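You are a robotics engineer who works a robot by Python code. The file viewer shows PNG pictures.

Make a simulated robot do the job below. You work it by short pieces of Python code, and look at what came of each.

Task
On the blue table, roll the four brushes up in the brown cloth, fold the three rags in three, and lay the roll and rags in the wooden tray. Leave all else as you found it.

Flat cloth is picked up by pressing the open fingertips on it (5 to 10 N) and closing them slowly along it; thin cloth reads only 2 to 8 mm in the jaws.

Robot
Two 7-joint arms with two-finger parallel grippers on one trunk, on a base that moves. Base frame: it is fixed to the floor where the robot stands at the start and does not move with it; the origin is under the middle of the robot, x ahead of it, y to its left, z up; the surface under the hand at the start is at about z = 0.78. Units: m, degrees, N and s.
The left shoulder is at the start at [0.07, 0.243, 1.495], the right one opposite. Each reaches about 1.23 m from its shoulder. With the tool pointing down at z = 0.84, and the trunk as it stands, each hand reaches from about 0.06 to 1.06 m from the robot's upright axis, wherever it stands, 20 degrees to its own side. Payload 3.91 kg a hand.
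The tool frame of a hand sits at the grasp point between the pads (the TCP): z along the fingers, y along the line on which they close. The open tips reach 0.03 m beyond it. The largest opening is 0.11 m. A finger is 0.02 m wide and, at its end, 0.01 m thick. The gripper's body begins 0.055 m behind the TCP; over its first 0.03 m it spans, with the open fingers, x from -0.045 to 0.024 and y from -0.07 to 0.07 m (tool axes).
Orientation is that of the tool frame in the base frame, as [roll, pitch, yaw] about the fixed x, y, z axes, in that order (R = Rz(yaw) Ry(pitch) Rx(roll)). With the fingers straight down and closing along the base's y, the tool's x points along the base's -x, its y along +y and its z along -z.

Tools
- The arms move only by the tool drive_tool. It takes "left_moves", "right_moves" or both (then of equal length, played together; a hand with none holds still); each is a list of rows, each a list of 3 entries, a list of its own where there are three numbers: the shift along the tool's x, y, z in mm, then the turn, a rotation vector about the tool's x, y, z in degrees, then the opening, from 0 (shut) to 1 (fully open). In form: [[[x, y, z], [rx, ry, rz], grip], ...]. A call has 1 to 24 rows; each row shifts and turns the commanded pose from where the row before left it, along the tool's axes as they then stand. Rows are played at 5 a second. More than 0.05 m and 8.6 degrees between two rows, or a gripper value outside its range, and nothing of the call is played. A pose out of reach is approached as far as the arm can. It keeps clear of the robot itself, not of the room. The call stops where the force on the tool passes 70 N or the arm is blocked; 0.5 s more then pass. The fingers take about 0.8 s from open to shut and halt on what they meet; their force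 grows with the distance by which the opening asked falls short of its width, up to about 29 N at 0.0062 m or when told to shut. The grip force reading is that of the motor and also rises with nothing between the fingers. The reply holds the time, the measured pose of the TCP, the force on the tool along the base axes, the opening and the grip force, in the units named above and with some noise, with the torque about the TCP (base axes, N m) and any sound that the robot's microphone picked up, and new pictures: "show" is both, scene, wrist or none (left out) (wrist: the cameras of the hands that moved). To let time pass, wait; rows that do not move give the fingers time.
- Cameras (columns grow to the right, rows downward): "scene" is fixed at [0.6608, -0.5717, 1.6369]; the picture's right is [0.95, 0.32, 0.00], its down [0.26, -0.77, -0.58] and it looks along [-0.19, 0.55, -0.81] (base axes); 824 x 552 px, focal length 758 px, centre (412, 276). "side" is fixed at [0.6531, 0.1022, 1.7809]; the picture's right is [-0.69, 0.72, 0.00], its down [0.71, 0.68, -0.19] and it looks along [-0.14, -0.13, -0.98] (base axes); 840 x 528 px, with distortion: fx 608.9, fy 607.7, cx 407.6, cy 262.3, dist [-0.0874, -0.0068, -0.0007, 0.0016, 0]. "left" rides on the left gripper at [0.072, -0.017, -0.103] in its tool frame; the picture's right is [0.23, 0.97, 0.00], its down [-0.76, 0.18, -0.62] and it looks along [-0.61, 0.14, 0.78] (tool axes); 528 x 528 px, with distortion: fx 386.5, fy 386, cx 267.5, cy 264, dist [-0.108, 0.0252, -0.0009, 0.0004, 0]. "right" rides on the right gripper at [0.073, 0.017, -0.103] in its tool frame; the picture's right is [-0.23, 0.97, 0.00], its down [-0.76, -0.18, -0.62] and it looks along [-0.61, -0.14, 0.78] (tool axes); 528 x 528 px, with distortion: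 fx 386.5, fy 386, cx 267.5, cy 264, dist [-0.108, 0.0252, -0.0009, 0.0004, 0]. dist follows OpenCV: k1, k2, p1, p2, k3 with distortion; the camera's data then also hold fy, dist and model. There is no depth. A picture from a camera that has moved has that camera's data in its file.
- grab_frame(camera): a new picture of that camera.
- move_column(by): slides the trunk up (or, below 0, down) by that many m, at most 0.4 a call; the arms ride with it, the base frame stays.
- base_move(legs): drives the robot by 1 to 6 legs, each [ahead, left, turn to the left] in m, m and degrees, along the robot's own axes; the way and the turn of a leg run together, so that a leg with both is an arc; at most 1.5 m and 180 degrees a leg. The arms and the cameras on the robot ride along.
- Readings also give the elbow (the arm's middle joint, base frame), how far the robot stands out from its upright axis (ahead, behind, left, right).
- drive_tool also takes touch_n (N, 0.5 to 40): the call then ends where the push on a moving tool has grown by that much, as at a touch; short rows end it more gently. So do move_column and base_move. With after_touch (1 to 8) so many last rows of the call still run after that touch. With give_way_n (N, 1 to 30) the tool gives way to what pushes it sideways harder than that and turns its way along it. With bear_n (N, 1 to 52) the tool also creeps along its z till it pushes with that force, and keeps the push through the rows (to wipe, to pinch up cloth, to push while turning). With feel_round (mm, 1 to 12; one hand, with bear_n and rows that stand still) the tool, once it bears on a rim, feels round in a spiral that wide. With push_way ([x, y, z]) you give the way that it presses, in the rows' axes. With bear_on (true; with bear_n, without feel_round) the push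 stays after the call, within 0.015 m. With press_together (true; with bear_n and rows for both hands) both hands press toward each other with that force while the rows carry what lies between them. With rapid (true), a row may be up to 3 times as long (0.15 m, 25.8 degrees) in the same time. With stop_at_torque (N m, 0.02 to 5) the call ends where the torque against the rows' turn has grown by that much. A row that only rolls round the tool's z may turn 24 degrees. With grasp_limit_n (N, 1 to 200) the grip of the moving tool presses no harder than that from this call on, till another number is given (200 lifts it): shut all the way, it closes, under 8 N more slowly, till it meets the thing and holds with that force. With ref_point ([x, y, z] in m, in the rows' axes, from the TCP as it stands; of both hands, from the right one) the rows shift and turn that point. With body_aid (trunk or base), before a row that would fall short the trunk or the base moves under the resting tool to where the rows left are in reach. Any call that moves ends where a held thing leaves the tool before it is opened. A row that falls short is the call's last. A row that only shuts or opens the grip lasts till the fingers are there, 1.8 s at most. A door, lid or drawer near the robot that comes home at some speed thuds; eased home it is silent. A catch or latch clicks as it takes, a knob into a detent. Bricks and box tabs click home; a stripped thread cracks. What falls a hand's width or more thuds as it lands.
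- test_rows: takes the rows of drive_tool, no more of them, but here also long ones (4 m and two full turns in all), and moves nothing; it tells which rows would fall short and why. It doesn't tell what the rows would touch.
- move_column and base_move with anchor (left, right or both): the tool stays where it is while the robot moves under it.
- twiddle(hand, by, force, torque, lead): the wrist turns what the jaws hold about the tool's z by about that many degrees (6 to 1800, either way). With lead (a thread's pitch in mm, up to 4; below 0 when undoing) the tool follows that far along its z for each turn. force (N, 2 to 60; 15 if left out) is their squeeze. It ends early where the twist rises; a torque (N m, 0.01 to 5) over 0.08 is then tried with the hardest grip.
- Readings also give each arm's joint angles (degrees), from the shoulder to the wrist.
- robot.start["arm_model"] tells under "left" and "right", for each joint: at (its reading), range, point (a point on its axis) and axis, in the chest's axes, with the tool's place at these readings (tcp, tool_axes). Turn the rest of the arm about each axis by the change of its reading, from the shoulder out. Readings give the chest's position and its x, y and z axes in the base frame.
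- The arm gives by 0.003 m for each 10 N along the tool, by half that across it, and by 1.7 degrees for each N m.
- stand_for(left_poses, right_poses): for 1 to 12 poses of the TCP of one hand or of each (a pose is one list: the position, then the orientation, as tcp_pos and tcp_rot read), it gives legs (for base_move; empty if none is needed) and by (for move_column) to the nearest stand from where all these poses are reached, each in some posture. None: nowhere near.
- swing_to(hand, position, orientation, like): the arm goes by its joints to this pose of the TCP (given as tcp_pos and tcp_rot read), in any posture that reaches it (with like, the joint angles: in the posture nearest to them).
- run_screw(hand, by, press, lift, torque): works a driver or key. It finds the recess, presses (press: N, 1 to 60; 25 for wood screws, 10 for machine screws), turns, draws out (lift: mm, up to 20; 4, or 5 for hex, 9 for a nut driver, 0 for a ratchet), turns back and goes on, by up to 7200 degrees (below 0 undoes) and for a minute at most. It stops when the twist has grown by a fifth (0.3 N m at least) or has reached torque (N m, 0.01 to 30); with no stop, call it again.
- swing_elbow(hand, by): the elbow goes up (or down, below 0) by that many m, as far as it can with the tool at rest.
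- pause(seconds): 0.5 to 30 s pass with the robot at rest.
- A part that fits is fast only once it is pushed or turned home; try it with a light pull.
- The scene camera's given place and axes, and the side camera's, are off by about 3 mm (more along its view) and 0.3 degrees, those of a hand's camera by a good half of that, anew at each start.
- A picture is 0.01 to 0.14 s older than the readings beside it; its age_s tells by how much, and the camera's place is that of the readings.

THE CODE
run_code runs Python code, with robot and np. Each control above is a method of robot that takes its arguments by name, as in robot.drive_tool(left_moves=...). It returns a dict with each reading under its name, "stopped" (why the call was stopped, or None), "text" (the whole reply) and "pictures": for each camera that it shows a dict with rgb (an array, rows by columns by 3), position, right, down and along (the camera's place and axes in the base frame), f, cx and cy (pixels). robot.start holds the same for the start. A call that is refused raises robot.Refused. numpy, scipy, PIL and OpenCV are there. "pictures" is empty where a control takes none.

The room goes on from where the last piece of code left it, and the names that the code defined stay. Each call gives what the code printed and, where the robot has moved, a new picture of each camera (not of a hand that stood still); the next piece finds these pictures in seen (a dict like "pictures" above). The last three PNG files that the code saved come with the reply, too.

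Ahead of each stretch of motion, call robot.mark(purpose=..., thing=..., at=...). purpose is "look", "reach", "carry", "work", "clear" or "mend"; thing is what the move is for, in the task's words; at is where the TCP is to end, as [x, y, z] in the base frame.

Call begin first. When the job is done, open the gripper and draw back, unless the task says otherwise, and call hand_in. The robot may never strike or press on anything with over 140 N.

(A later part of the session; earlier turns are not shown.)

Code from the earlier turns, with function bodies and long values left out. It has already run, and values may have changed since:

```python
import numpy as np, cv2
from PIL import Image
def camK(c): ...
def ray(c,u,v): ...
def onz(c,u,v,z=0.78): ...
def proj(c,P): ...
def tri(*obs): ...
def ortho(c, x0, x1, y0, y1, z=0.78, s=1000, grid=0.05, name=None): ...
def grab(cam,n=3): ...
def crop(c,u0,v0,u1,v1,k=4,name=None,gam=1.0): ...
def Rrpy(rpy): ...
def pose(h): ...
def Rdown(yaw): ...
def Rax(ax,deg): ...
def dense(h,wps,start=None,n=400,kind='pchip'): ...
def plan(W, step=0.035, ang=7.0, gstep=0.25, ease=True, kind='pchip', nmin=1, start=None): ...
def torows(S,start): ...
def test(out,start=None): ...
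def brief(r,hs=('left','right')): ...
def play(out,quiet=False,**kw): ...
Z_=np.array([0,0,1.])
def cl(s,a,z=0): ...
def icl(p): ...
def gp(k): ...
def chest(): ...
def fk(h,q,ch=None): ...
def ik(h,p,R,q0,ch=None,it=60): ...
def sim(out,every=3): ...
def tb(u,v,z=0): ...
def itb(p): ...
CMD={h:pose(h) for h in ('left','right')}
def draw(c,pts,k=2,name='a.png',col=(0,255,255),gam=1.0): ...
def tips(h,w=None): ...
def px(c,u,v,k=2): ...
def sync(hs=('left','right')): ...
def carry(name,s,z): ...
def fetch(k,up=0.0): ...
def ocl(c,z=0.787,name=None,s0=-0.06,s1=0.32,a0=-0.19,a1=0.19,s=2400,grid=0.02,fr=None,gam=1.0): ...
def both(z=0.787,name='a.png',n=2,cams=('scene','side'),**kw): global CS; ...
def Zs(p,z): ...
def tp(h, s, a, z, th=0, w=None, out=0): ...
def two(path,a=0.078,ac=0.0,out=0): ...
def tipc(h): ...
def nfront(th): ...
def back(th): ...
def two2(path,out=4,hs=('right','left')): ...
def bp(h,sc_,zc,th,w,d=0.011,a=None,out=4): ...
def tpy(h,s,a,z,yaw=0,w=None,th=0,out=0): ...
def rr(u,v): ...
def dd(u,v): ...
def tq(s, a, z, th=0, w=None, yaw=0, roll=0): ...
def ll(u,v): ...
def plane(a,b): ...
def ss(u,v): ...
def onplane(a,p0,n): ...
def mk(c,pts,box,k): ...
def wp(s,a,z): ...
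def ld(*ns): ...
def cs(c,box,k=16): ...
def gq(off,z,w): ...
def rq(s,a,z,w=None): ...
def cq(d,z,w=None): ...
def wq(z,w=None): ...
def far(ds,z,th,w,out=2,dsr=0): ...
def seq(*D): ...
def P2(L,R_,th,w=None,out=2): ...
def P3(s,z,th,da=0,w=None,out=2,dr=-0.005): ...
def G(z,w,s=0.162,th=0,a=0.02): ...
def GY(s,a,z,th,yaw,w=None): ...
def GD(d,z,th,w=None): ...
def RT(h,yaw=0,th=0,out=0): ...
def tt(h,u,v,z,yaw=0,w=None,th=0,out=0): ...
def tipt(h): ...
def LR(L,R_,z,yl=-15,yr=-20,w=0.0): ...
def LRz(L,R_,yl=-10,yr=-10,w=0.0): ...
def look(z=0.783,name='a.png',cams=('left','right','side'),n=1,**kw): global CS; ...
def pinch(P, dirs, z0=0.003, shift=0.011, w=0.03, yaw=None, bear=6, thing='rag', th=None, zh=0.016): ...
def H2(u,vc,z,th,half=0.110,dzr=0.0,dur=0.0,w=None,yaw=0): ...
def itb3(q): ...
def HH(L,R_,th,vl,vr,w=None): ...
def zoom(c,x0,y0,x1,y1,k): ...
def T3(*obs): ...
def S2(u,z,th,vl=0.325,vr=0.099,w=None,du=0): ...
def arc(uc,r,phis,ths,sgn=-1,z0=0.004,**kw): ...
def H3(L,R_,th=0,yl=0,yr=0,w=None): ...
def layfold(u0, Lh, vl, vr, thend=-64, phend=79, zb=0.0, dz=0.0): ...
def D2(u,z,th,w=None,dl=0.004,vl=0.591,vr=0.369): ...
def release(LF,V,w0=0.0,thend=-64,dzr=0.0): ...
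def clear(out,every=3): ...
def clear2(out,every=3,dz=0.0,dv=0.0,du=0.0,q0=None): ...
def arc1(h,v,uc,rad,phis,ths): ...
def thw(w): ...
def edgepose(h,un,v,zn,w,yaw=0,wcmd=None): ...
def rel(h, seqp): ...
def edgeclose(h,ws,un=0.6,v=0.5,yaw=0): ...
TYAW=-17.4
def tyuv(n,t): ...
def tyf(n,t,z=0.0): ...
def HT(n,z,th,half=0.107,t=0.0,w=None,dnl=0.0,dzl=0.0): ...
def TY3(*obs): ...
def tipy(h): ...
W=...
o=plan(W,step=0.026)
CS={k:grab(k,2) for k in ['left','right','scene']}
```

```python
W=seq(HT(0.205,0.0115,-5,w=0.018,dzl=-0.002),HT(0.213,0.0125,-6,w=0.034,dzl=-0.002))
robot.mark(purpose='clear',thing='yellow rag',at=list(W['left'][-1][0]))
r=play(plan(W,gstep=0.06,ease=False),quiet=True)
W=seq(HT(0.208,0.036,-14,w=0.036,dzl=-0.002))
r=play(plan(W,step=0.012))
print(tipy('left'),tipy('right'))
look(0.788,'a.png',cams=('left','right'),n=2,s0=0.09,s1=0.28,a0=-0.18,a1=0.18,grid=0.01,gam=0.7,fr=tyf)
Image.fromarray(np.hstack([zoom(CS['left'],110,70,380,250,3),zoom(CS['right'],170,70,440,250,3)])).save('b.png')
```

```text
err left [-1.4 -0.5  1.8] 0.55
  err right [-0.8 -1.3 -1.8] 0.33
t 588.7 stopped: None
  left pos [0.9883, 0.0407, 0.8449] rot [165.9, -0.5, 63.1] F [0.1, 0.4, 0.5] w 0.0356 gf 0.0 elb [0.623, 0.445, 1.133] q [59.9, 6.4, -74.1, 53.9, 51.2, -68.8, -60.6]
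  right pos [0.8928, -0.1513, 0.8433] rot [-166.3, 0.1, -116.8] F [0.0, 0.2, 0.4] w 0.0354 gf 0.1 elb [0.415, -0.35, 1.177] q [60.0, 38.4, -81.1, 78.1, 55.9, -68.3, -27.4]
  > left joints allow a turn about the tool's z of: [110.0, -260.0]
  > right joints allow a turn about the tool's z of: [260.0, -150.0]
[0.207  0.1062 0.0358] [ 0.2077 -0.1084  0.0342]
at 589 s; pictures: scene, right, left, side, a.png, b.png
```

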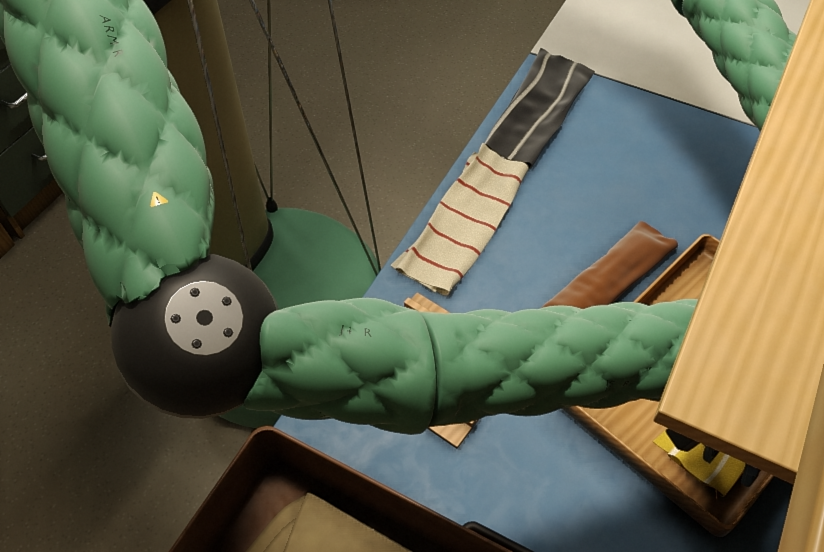

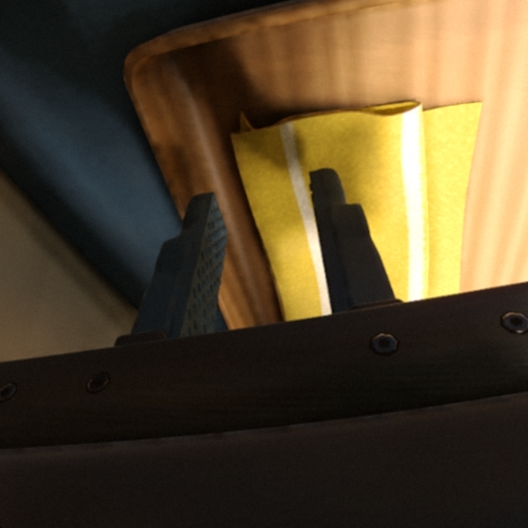

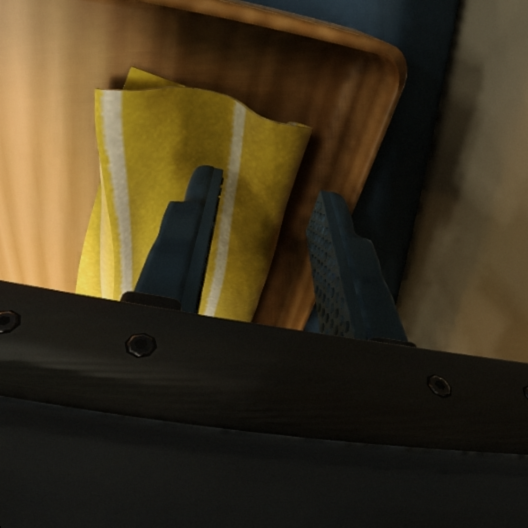

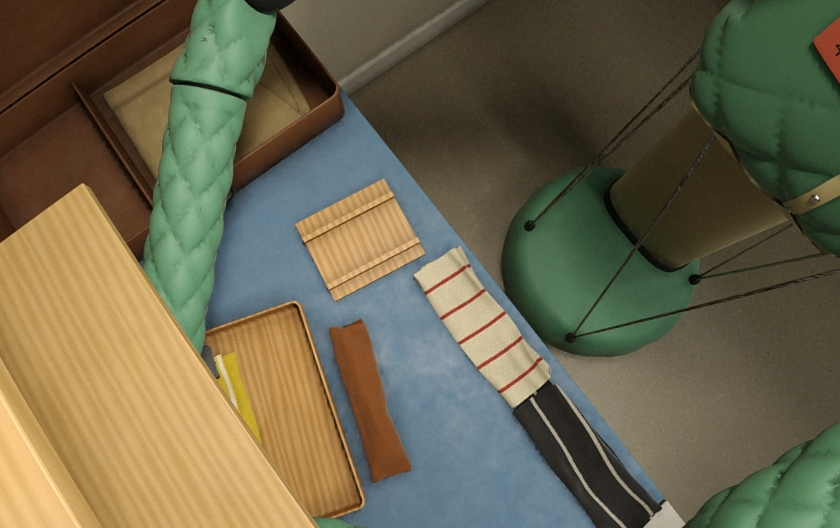

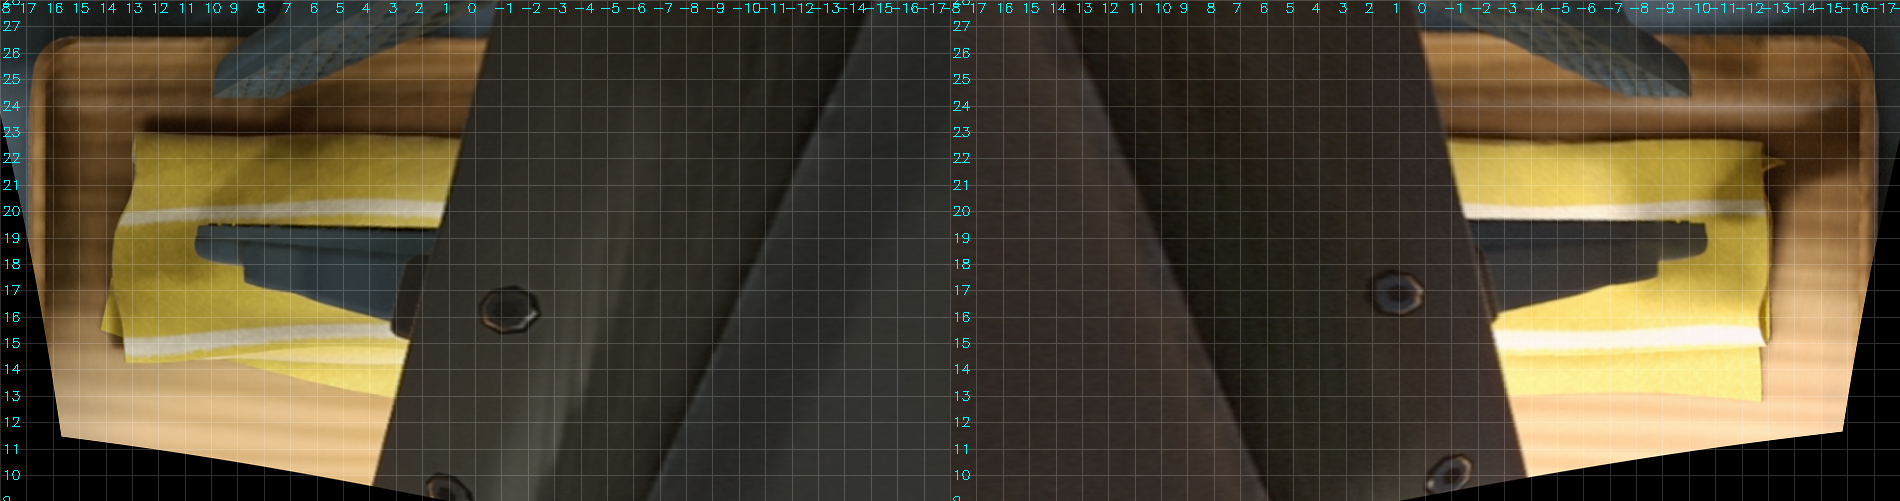

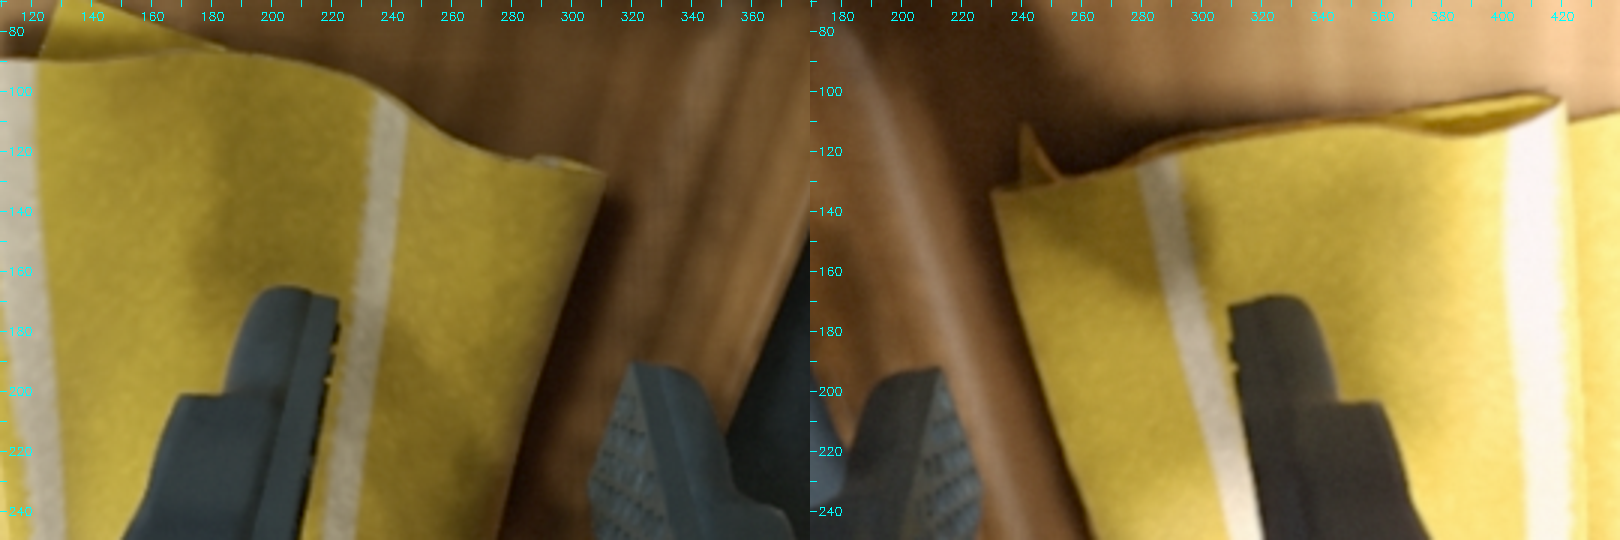

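```python
W=seq(HT(0.218,0.033,-14,w=0.004,dzl=-0.002,half=0.110),HT(0.217,0.0125,-14,w=0.003,dzl=-0.003,half=0.110))
o=plan(W,step=0.012,gstep=0.15); clear2(o,2)
robot.mark(purpose='work',thing='yellow rag',at=list(W['left'][-1][0]))
r=play(o,quiet=True)
sync()
r=play(plan({h:[(CMD[h][0],None,None)] for h in ('left','right')},ease=False,nmin=3),bear_n=3)
print(tipy('left'),tipy('right'))
W=seq(HT(0.205,0.035,-22,w=0.003,half=0.110),HT(0.14,0.065,-32,w=0.003,half=0.110))
robot.mark(purpose='clear',thing='yellow rag',at=list(W['left'][-1][0]))
r=play(plan(W,step=0.025))
look(0.788,'a.png',cams=('left','right'),n=2,s0=0.09,s1=0.28,a0=-0.18,a1=0.18,grid=0.01,gam=0.7,fr=tyf)
```

```text
left 0 elb [0.547 0.52  1.133] wr [0.93  0.214 1.027] dmin 0.066 s 0.575 [ 60.   5. -74.  49.  52. -67. -63.] 0.0
left 2 elb [0.549 0.511 1.135] wr [0.937 0.214 1.024] dmin 0.066 s 0.575 [ 60.   4. -73.  47.  53. -67. -64.] 0.0
left 4 elb [0.546 0.504 1.13 ] wr [0.936 0.215 1.008] dmin 0.077 s 0.55 [ 60.   3. -74.  45.  53. -65. -65.] 0.0
left 5 elb [0.545 0.502 1.128] wr [0.936 0.215 1.003] dmin 0.08 s 0.55 [ 60.   3. -74.  44.  53. -65. -65.] 0.0
right 0 elb [ 0.475 -0.271  1.172] wr [0.865 0.008 1.029] dmin 0.073 s 0.725 [ 60.  37. -81.  75.  56. -68. -29.] 0.0
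right 2 elb [ 0.477 -0.268  1.171] wr [0.871 0.004 1.026] dmin 0.073 s 0.725 [ 60.  37. -81.  74.  57. -67. -30.] 0.0
right 4 elb [ 0.476 -0.264  1.164] wr [0.87  0.004 1.01 ] dmin 0.086 s 0.7 [ 59.  36. -81.  73.  56. -66. -30.] 0.0
right 5 elb [ 0.476 -0.262  1.162] wr [0.87  0.005 1.006] dmin 0.089 s 0.7 [ 59.  36. -81.  73.  56. -66. -30.] 0.0
  err left [ 0.5  0.1 -1.4] 0.1
  err right [ 0.2 -0.1 -0.3] 0.32
t 593.3 stopped: None
  left pos [0.9984, 0.0397, 0.8186] rot [165.8, 0.0, 63.1] F [-0.2, 0.0, 3.7] w 0.0025 gf 0.1 elb [0.617, 0.424, 1.127] q [59.2, 4.2, -73.6, 48.0, 51.4, -65.7, -63.7]
  right pos [0.8989, -0.158, 0.8196] rot [-166.0, 0.2, -116.8] F [0.1, 0.0, 2.5] w 0.0 gf 18.6 elb [0.419, -0.341, 1.169] q [59.3, 37.2, -81.8, 74.8, 55.7, -65.8, -28.5]
  > left joints allow a turn about the tool's z of: [110.0, -260.0]
  > right joints allow a turn about the tool's z of: [260.0, -150.0]
[0.2165 0.1096 0.0095] [ 0.2164 -0.1116  0.0105]
  err left [ 0.  -1.4 -0.3] 0.51
  err right [ 0.5 -0.3 -0.2] 0.22
t 595.1 stopped: None
  left pos [0.9226, 0.0769, 0.8701] rot [147.9, -0.4, 63.6] F [0.0, 0.4, 0.5] w 0.0026 gf 0.0 elb [0.596, 0.568, 1.095] q [53.9, 19.0, -74.8, 80.3, 32.7, -62.3, -43.2]
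  right pos [0.8242, -0.1186, 0.8702] rot [-148.0, -0.1, -116.9] F [0.3, -0.2, 1.1] w 0.004 gf 0.0 elb [0.366, -0.39, 1.177] q [57.4, 44.8, -84.3, 97.4, 31.0, -68.9, -6.9]
  > left joints allow a turn about the tool's z of: [180.0, -200.0]
  > right joints allow a turn about the tool's z of: [250.0, -200.0]
at 595 s; pictures: scene, right, left, side, a.png
```

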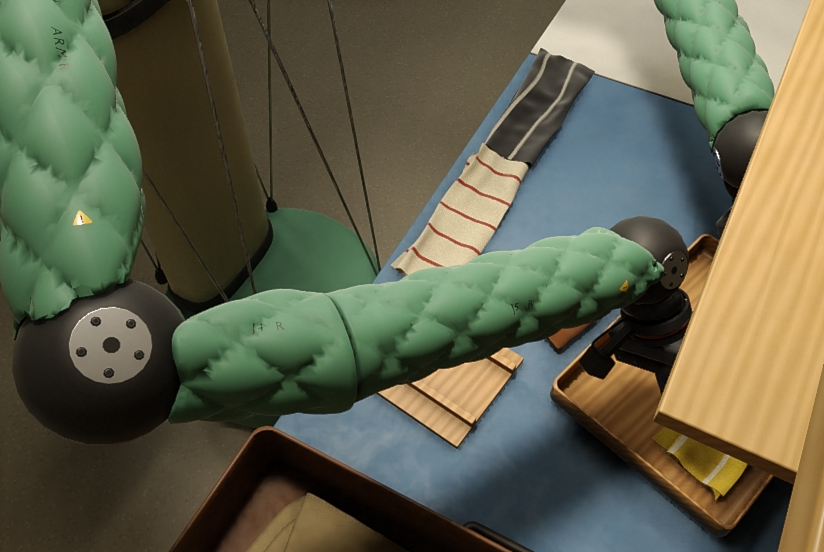

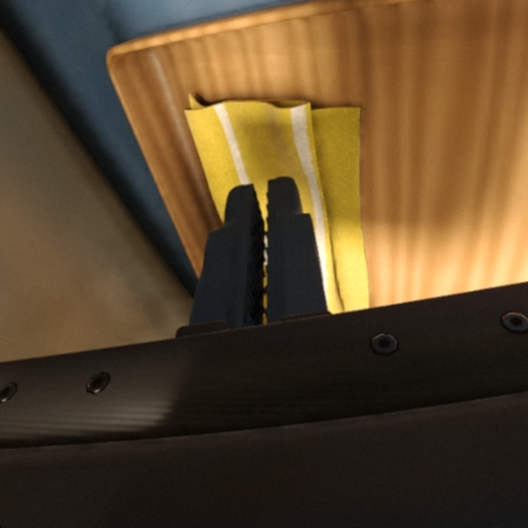

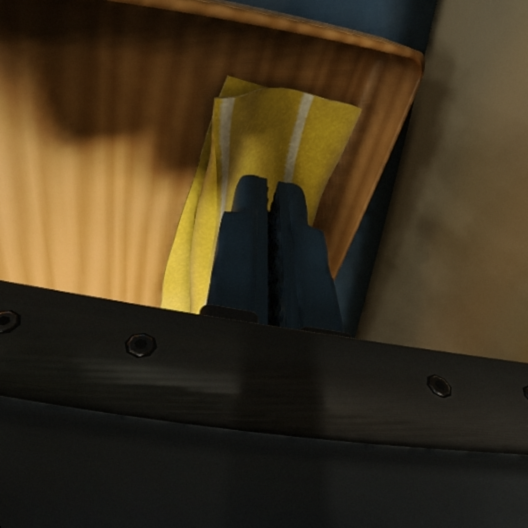

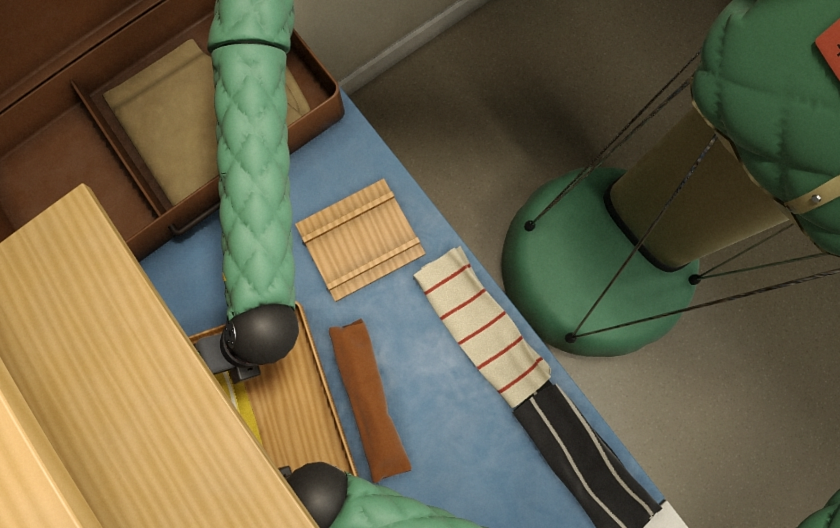

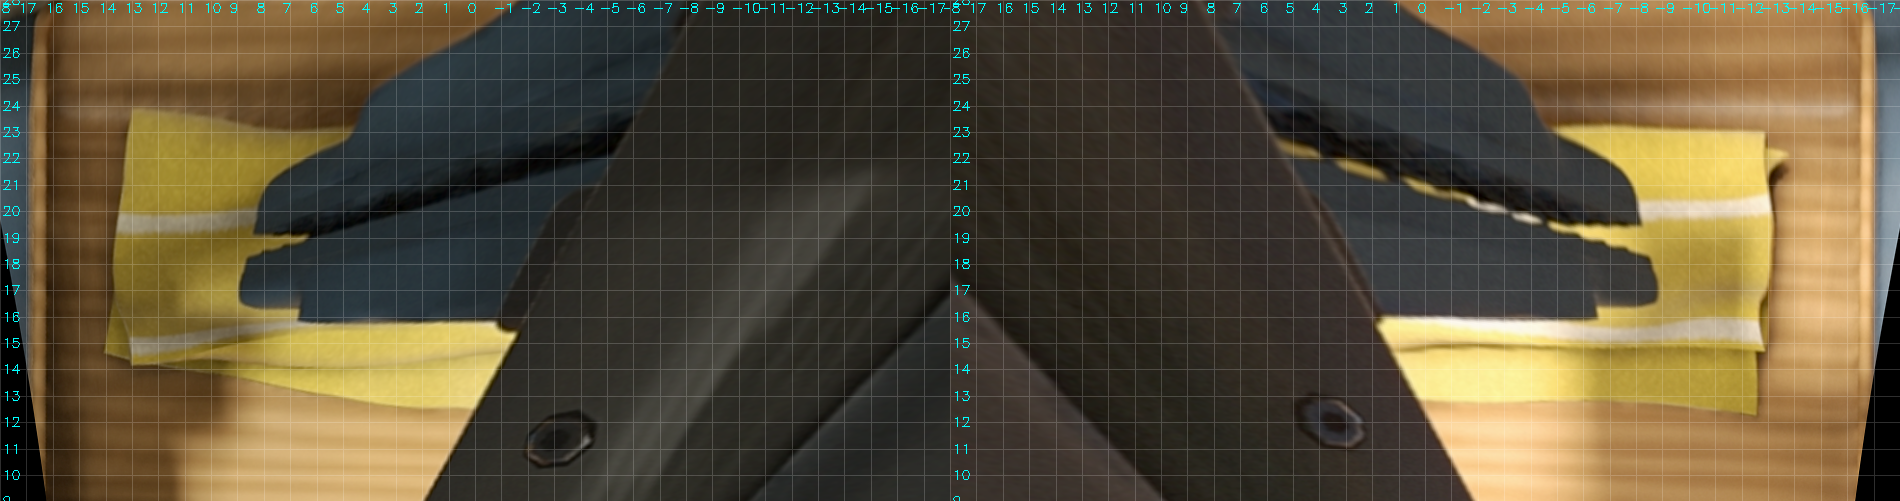

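```python
def HY(L,R_,th,w=None):
    return {'left':tt('left',*tyuv(L[0],L[1]),L[2],yaw=TYAW,th=th,w=w),'right':tt('right',*tyuv(R_[0],R_[1]),R_[2],yaw=TYAW,th=th,w=w)}
sync()
W=seq(HY((0.152,0.055,0.042),(0.153,-0.106,0.042),-14,w=0.036),HY((0.159,0.037,0.024),(0.162,-0.105,0.024),-3,w=0.042),HY((0.159,0.036,0.0105),(0.162,-0.105,0.0115),-1,w=0.042))
o=plan(W,step=0.016,gstep=0.12); clear2(o,2); t=test(o)
if 'every row is in reach' in t['text']:
    robot.mark(purpose='mend',thing='yellow rag',at=list(W['left'][-1][0]))
    r=play(o)
    print(tipy('left'),tipy('right'))
    sync()
    dn=tyf(1,0)-tyf(0,0)
    r=play(plan({h:[(CMD[h][0]+0.0185*dn,None,0.0)] for h in ('left','right')},ease=False,nmin=8),bear_n=6)
    print(tipy('left'),tipy('right'))
    for h in ('left','right'): CMD[h]=(CMD[h][0]-0.002*Z_,CMD[h][1])
    CS={k:grab(k,2) for k in ['left','right']}
    Image.fromarray(np.hstack([zoom(CS['left'],130,40,430,300,3),zoom(CS['right'],110,40,410,300,3)])).save('a.png')
```

```text
left 0 elb [0.504 0.638 1.096] wr [0.806 0.243 1.033] dmin 0.096 s 0.875 [ 54.  17. -75.  77.  35. -63. -45.] 0.0
left 2 elb [0.521 0.592 1.104] wr [0.833 0.207 1.037] dmin 0.086 s 0.8 [ 56.  12. -75.  70.  43. -68. -49.] 0.0
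left 4 elb [0.536 0.531 1.116] wr [0.871 0.169 1.034] dmin 0.079 s 0.7 [ 58.   6. -75.  59.  51. -74. -55.] 0.0
left 6 elb [0.541 0.475 1.125] wr [0.903 0.147 1.016] dmin 0.08 s 0.625 [ 59.  -0. -74.  47.  56. -78. -62.] 0.0
left 7 elb [0.54  0.469 1.125] wr [0.905 0.147 1.01 ] dmin 0.084 s 0.6 [ 59.  -1. -74.  46.  57. -78. -62.] 0.0
right 0 elb [ 0.432 -0.32   1.173] wr [0.744 0.045 1.033] dmin 0.11 s 1.0 [ 58.  44. -84.  95.  34. -68.  -9.] 0.0
right 2 elb [ 0.445 -0.309  1.176] wr [0.78  0.036 1.037] dmin 0.093 s 0.925 [ 59.  42. -84.  90.  46. -68. -16.] 0.0
right 4 elb [ 0.461 -0.288  1.175] wr [0.827 0.023 1.033] dmin 0.08 s 0.8 [ 60.  39. -82.  82.  59. -71. -25.] 0.0
right 6 elb [ 0.475 -0.265  1.167] wr [0.864 0.012 1.017] dmin 0.083 s 0.725 [ 60.  36. -82.  74.  67. -73. -33.] 0.0
right 7 elb [ 0.475 -0.262  1.164] wr [0.866 0.011 1.011] dmin 0.086 s 0.725 [ 59.  36. -82.  74.  68. -73. -33.] 0.0
every row is in reach
  err left [-1.1  0.8  0.2] 0.33
  err right [-0.4  0.7  0. ] 0.32
t 597.1 stopped: None
  left pos [0.919, -0.0025, 0.8207] rot [178.9, 0.3, 63.2] F [-0.3, 0.3, 0.5] w 0.0416 gf 0.0 elb [0.609, 0.396, 1.122] q [58.7, 1.0, -74.3, 50.4, 56.1, -79.1, -60.2]
  right pos [0.859, -0.1299, 0.8215] rot [-179.0, 0.1, -116.4] F [-0.4, 0.3, 0.2] w 0.0413 gf 0.1 elb [0.417, -0.341, 1.166] q [58.8, 37.2, -80.4, 76.2, 66.7, -73.9, -32.2]
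  > left joints allow a turn about the tool's z of: [110.0, -250.0]
  > right joints allow a turn about the tool's z of: [260.0, -140.0]
[0.1577 0.036  0.0107] [ 0.1613 -0.1045  0.0115]
  err left [ 0.2 -2.  -2.6] 0.3
  err right [ 0.6  0.6 -4.4] 0.28
t 599.2 stopped: None
  left pos [0.9357, -0.0128, 0.8181] rot [179.0, 0.1, 63.0] F [-1.5, -1.9, 9.7] w 0.0032 gf 28.4 elb [0.607, 0.364, 1.132] q [59.7, -2.3, -73.9, 43.2, 56.5, -77.7, -63.7]
  right pos [0.8761, -0.1376, 0.8171] rot [-179.0, 0.3, -116.6] F [-1.0, 2.6, 6.2] w 0.0091 gf 24.1 elb [0.427, -0.33, 1.163] q [59.0, 35.6, -79.9, 72.1, 67.3, -73.3, -34.7]
  > left joints allow a turn about the tool's z of: [110.0, -250.0]
  > right joints allow a turn about the tool's z of: [260.0, -140.0]
[0.1773 0.0345 0.0081] [ 0.1801 -0.1036  0.0071]
at 599 s; pictures: scene, right, left, side, a.png
```

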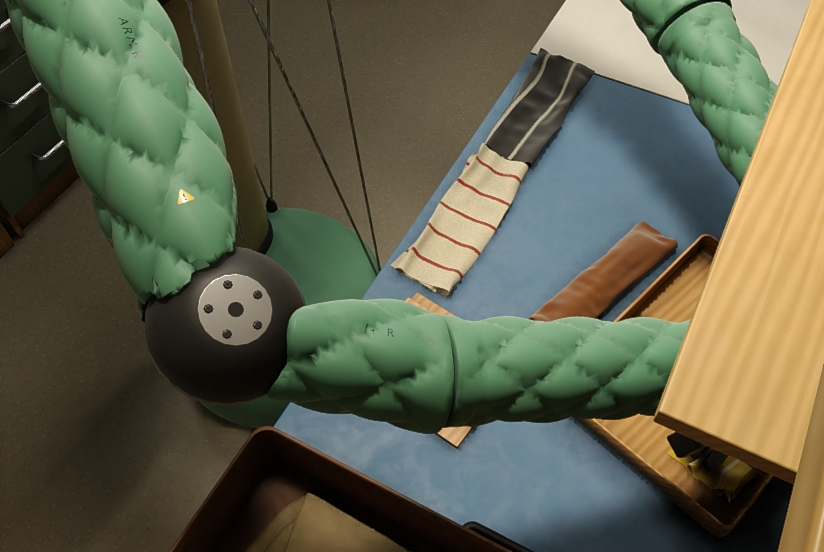

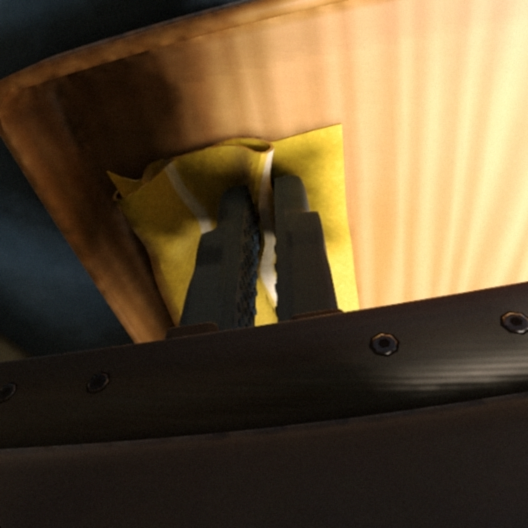

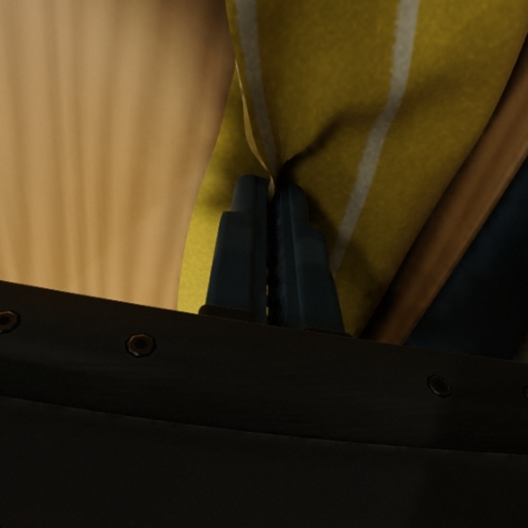

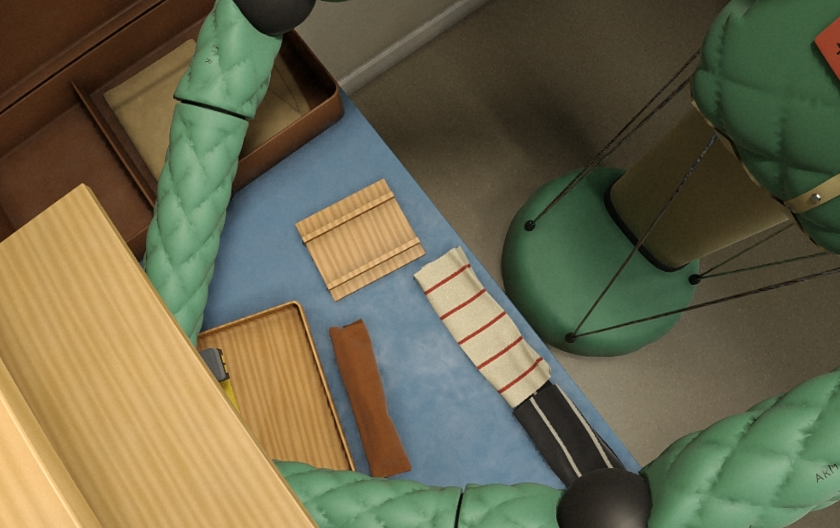

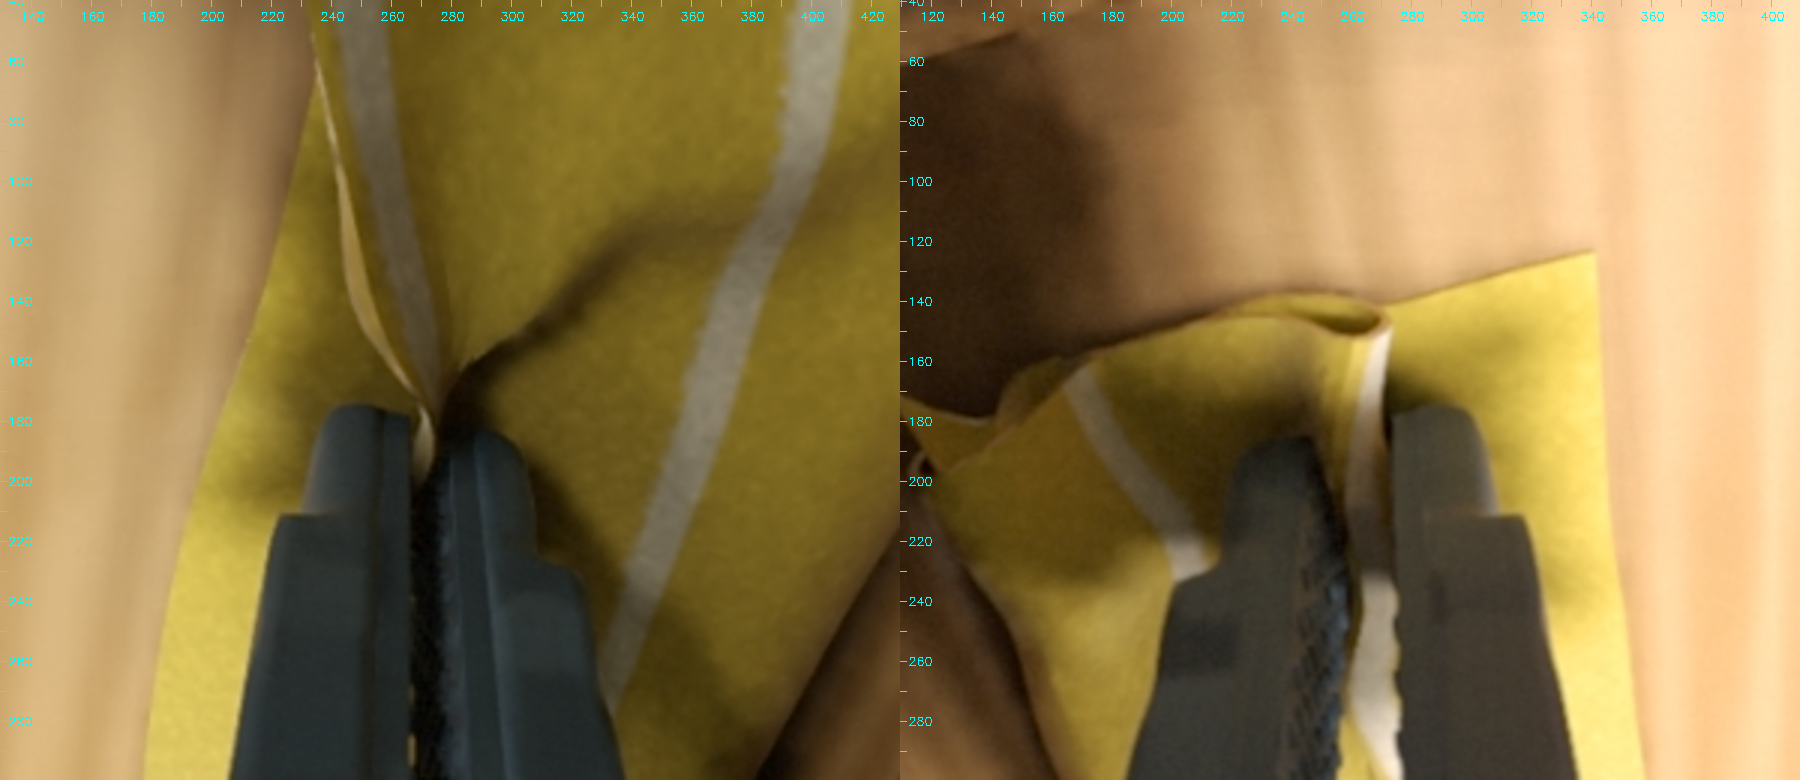

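```python
look(0.787,'a.png',cams=('left','right'),n=2,s0=0.10,s1=0.28,a0=-0.17,a1=0.17,grid=0.01,gam=0.6,fr=tyf)
c=grab('scene',3); Image.fromarray(zoom(c,650,420,780,530,8)).save('b.png')
```

```text
at 599 s; pictures: a.png, b.png
```

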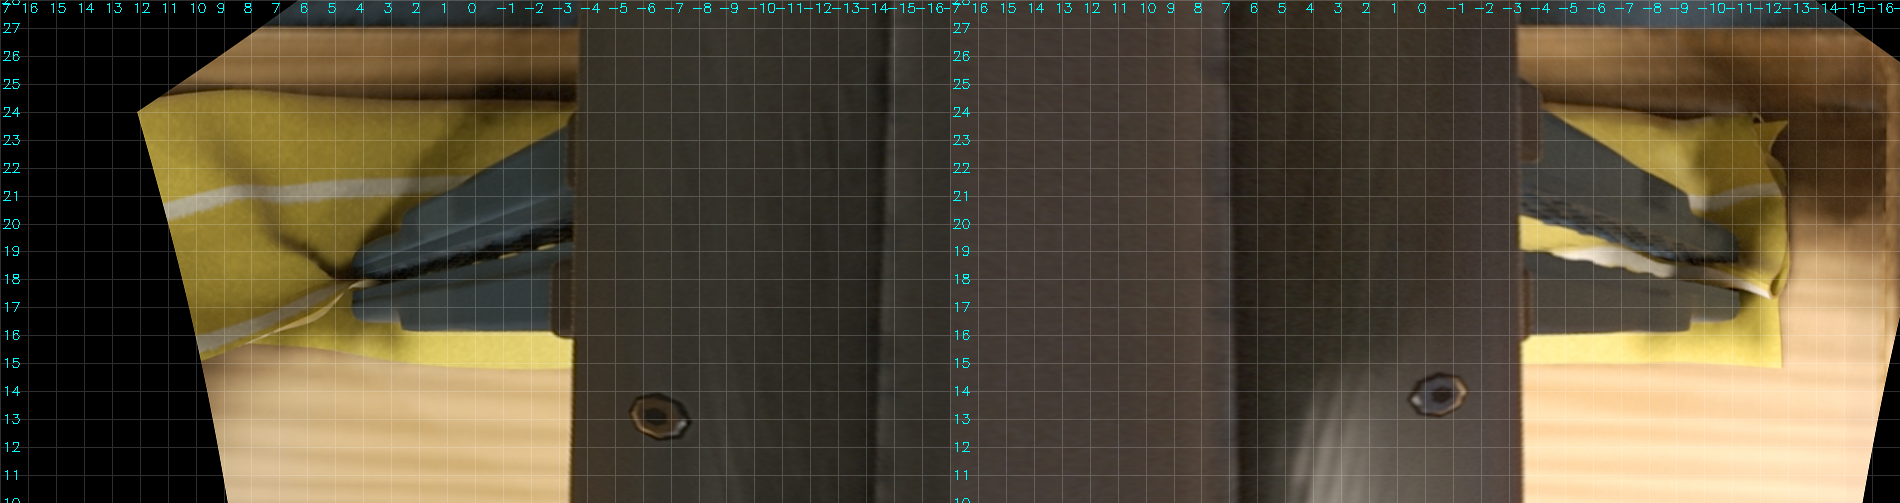

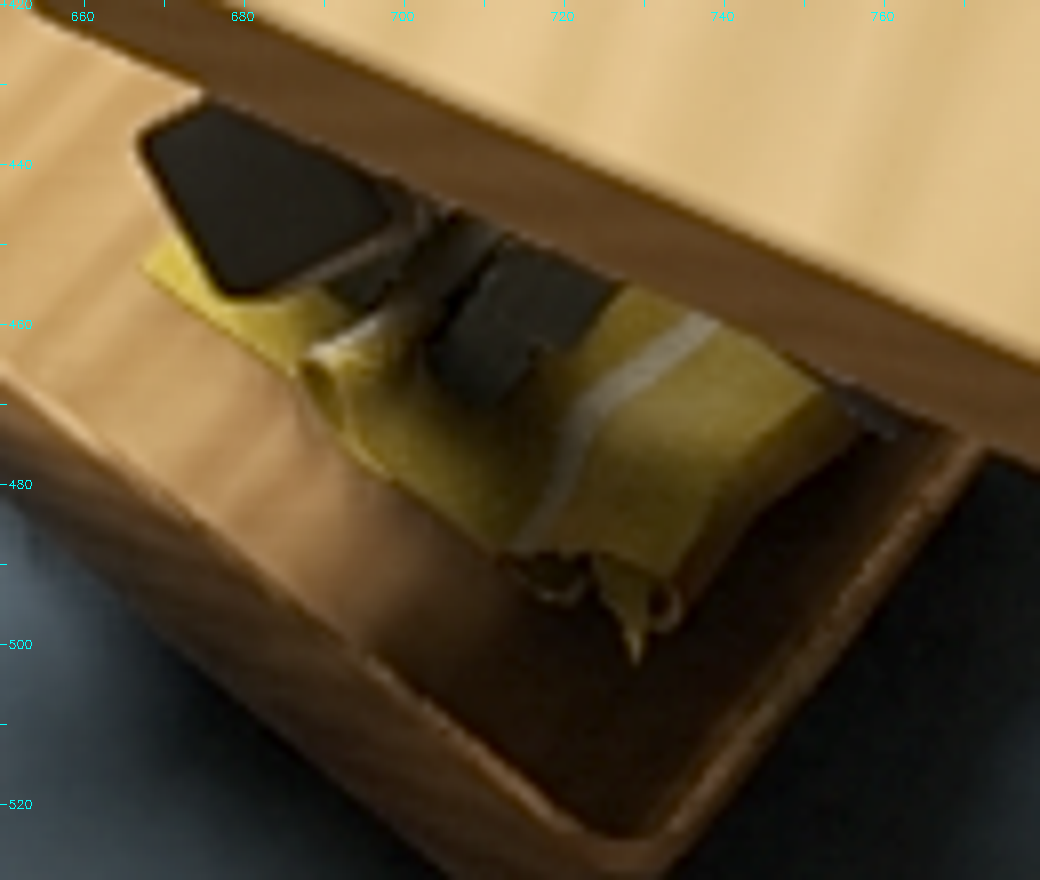

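```python
W=seq(HY((0.180,0.035,0.028),(0.182,-0.104,0.028),-10),HY((0.190,0.035,0.060),(0.192,-0.104,0.062),-24),HY((0.203,0.035,0.079),(0.205,-0.104,0.082),-33))
o=plan(W,step=0.018); clear2(o,2); t=test(o)
robot.mark(purpose='mend',thing='yellow rag',at=list(W['left'][-1][0]))
r=play(o)
print(tipy('left'),tipy('right'))
look(0.787,'a.png',cams=('left','right'),n=2,s0=0.10,s1=0.28,a0=-0.17,a1=0.17,grid=0.01,gam=0.6,fr=tyf)
c=grab('scene',3); Image.fromarray(zoom(c,650,420,780,530,8)).save('b.png')
```

```text
left 0 elb [0.541 0.459 1.129] wr [0.912 0.144 1.013] dmin 0.079 s 0.6 [ 60.  -2. -74.  44.  55. -75. -63.] 0.0
left 2 elb [0.538 0.514 1.121] wr [0.876 0.155 1.033] dmin 0.077 s 0.675 [ 59.   4. -75.  57.  49. -69. -55.] 0.0
left 4 elb [0.534 0.548 1.116] wr [0.847 0.164 1.042] dmin 0.077 s 0.75 [ 58.   8. -76.  65.  40. -63. -48.] 0.0
left 6 elb [0.531 0.558 1.114] wr [0.836 0.167 1.043] dmin 0.078 s 0.775 [ 58.   9. -77.  67.  35. -59. -44.] 0.0
right 0 elb [ 0.476 -0.258  1.161] wr [0.872 0.01  1.012] dmin 0.085 s 0.7 [ 59.  36. -80.  72.  65. -72. -33.] 0.0
right 2 elb [ 0.465 -0.283  1.173] wr [0.836 0.021 1.033] dmin 0.078 s 0.8 [ 60.  39. -82.  80.  54. -68. -25.] 0.0
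right 4 elb [ 0.456 -0.299  1.18 ] wr [0.807 0.031 1.045] dmin 0.077 s 0.875 [ 60.  41. -83.  86.  41. -66. -17.] 0.0
right 6 elb [ 0.453 -0.304  1.181] wr [0.797 0.034 1.046] dmin 0.079 s 0.9 [ 60.  41. -83.  88.  34. -65. -13.] 0.0
every row is in reach
  err left [ 0.2  1.9 -2.3] 0.24
  err right [ 0.2 -0.6 -0.4] 0.33
t 601.3 stopped: None
  left pos [0.945, -0.0149, 0.8819] rot [147.1, 0.2, 63.4] F [-0.1, 0.6, 0.6] w 0.0022 gf 29.0 elb [0.611, 0.477, 1.11] q [57.0, 9.6, -75.8, 69.5, 33.4, -60.5, -43.6]
  right pos [0.8843, -0.1425, 0.8868] rot [-147.1, -0.3, -116.8] F [0.4, 0.0, 0.7] w 0.0023 gf 28.5 elb [0.391, -0.375, 1.186] q [59.8, 42.2, -83.1, 89.8, 33.7, -66.3, -12.1]
  > left joints allow a turn about the tool's z of: [160.0, -180.0]
  > right joints allow a turn about the tool's z of: [250.0, -190.0]
[0.2023 0.0368 0.0767] [ 0.2054 -0.1046  0.0816]
at 602 s; pictures: scene, right, left, side, a.png, b.png
```

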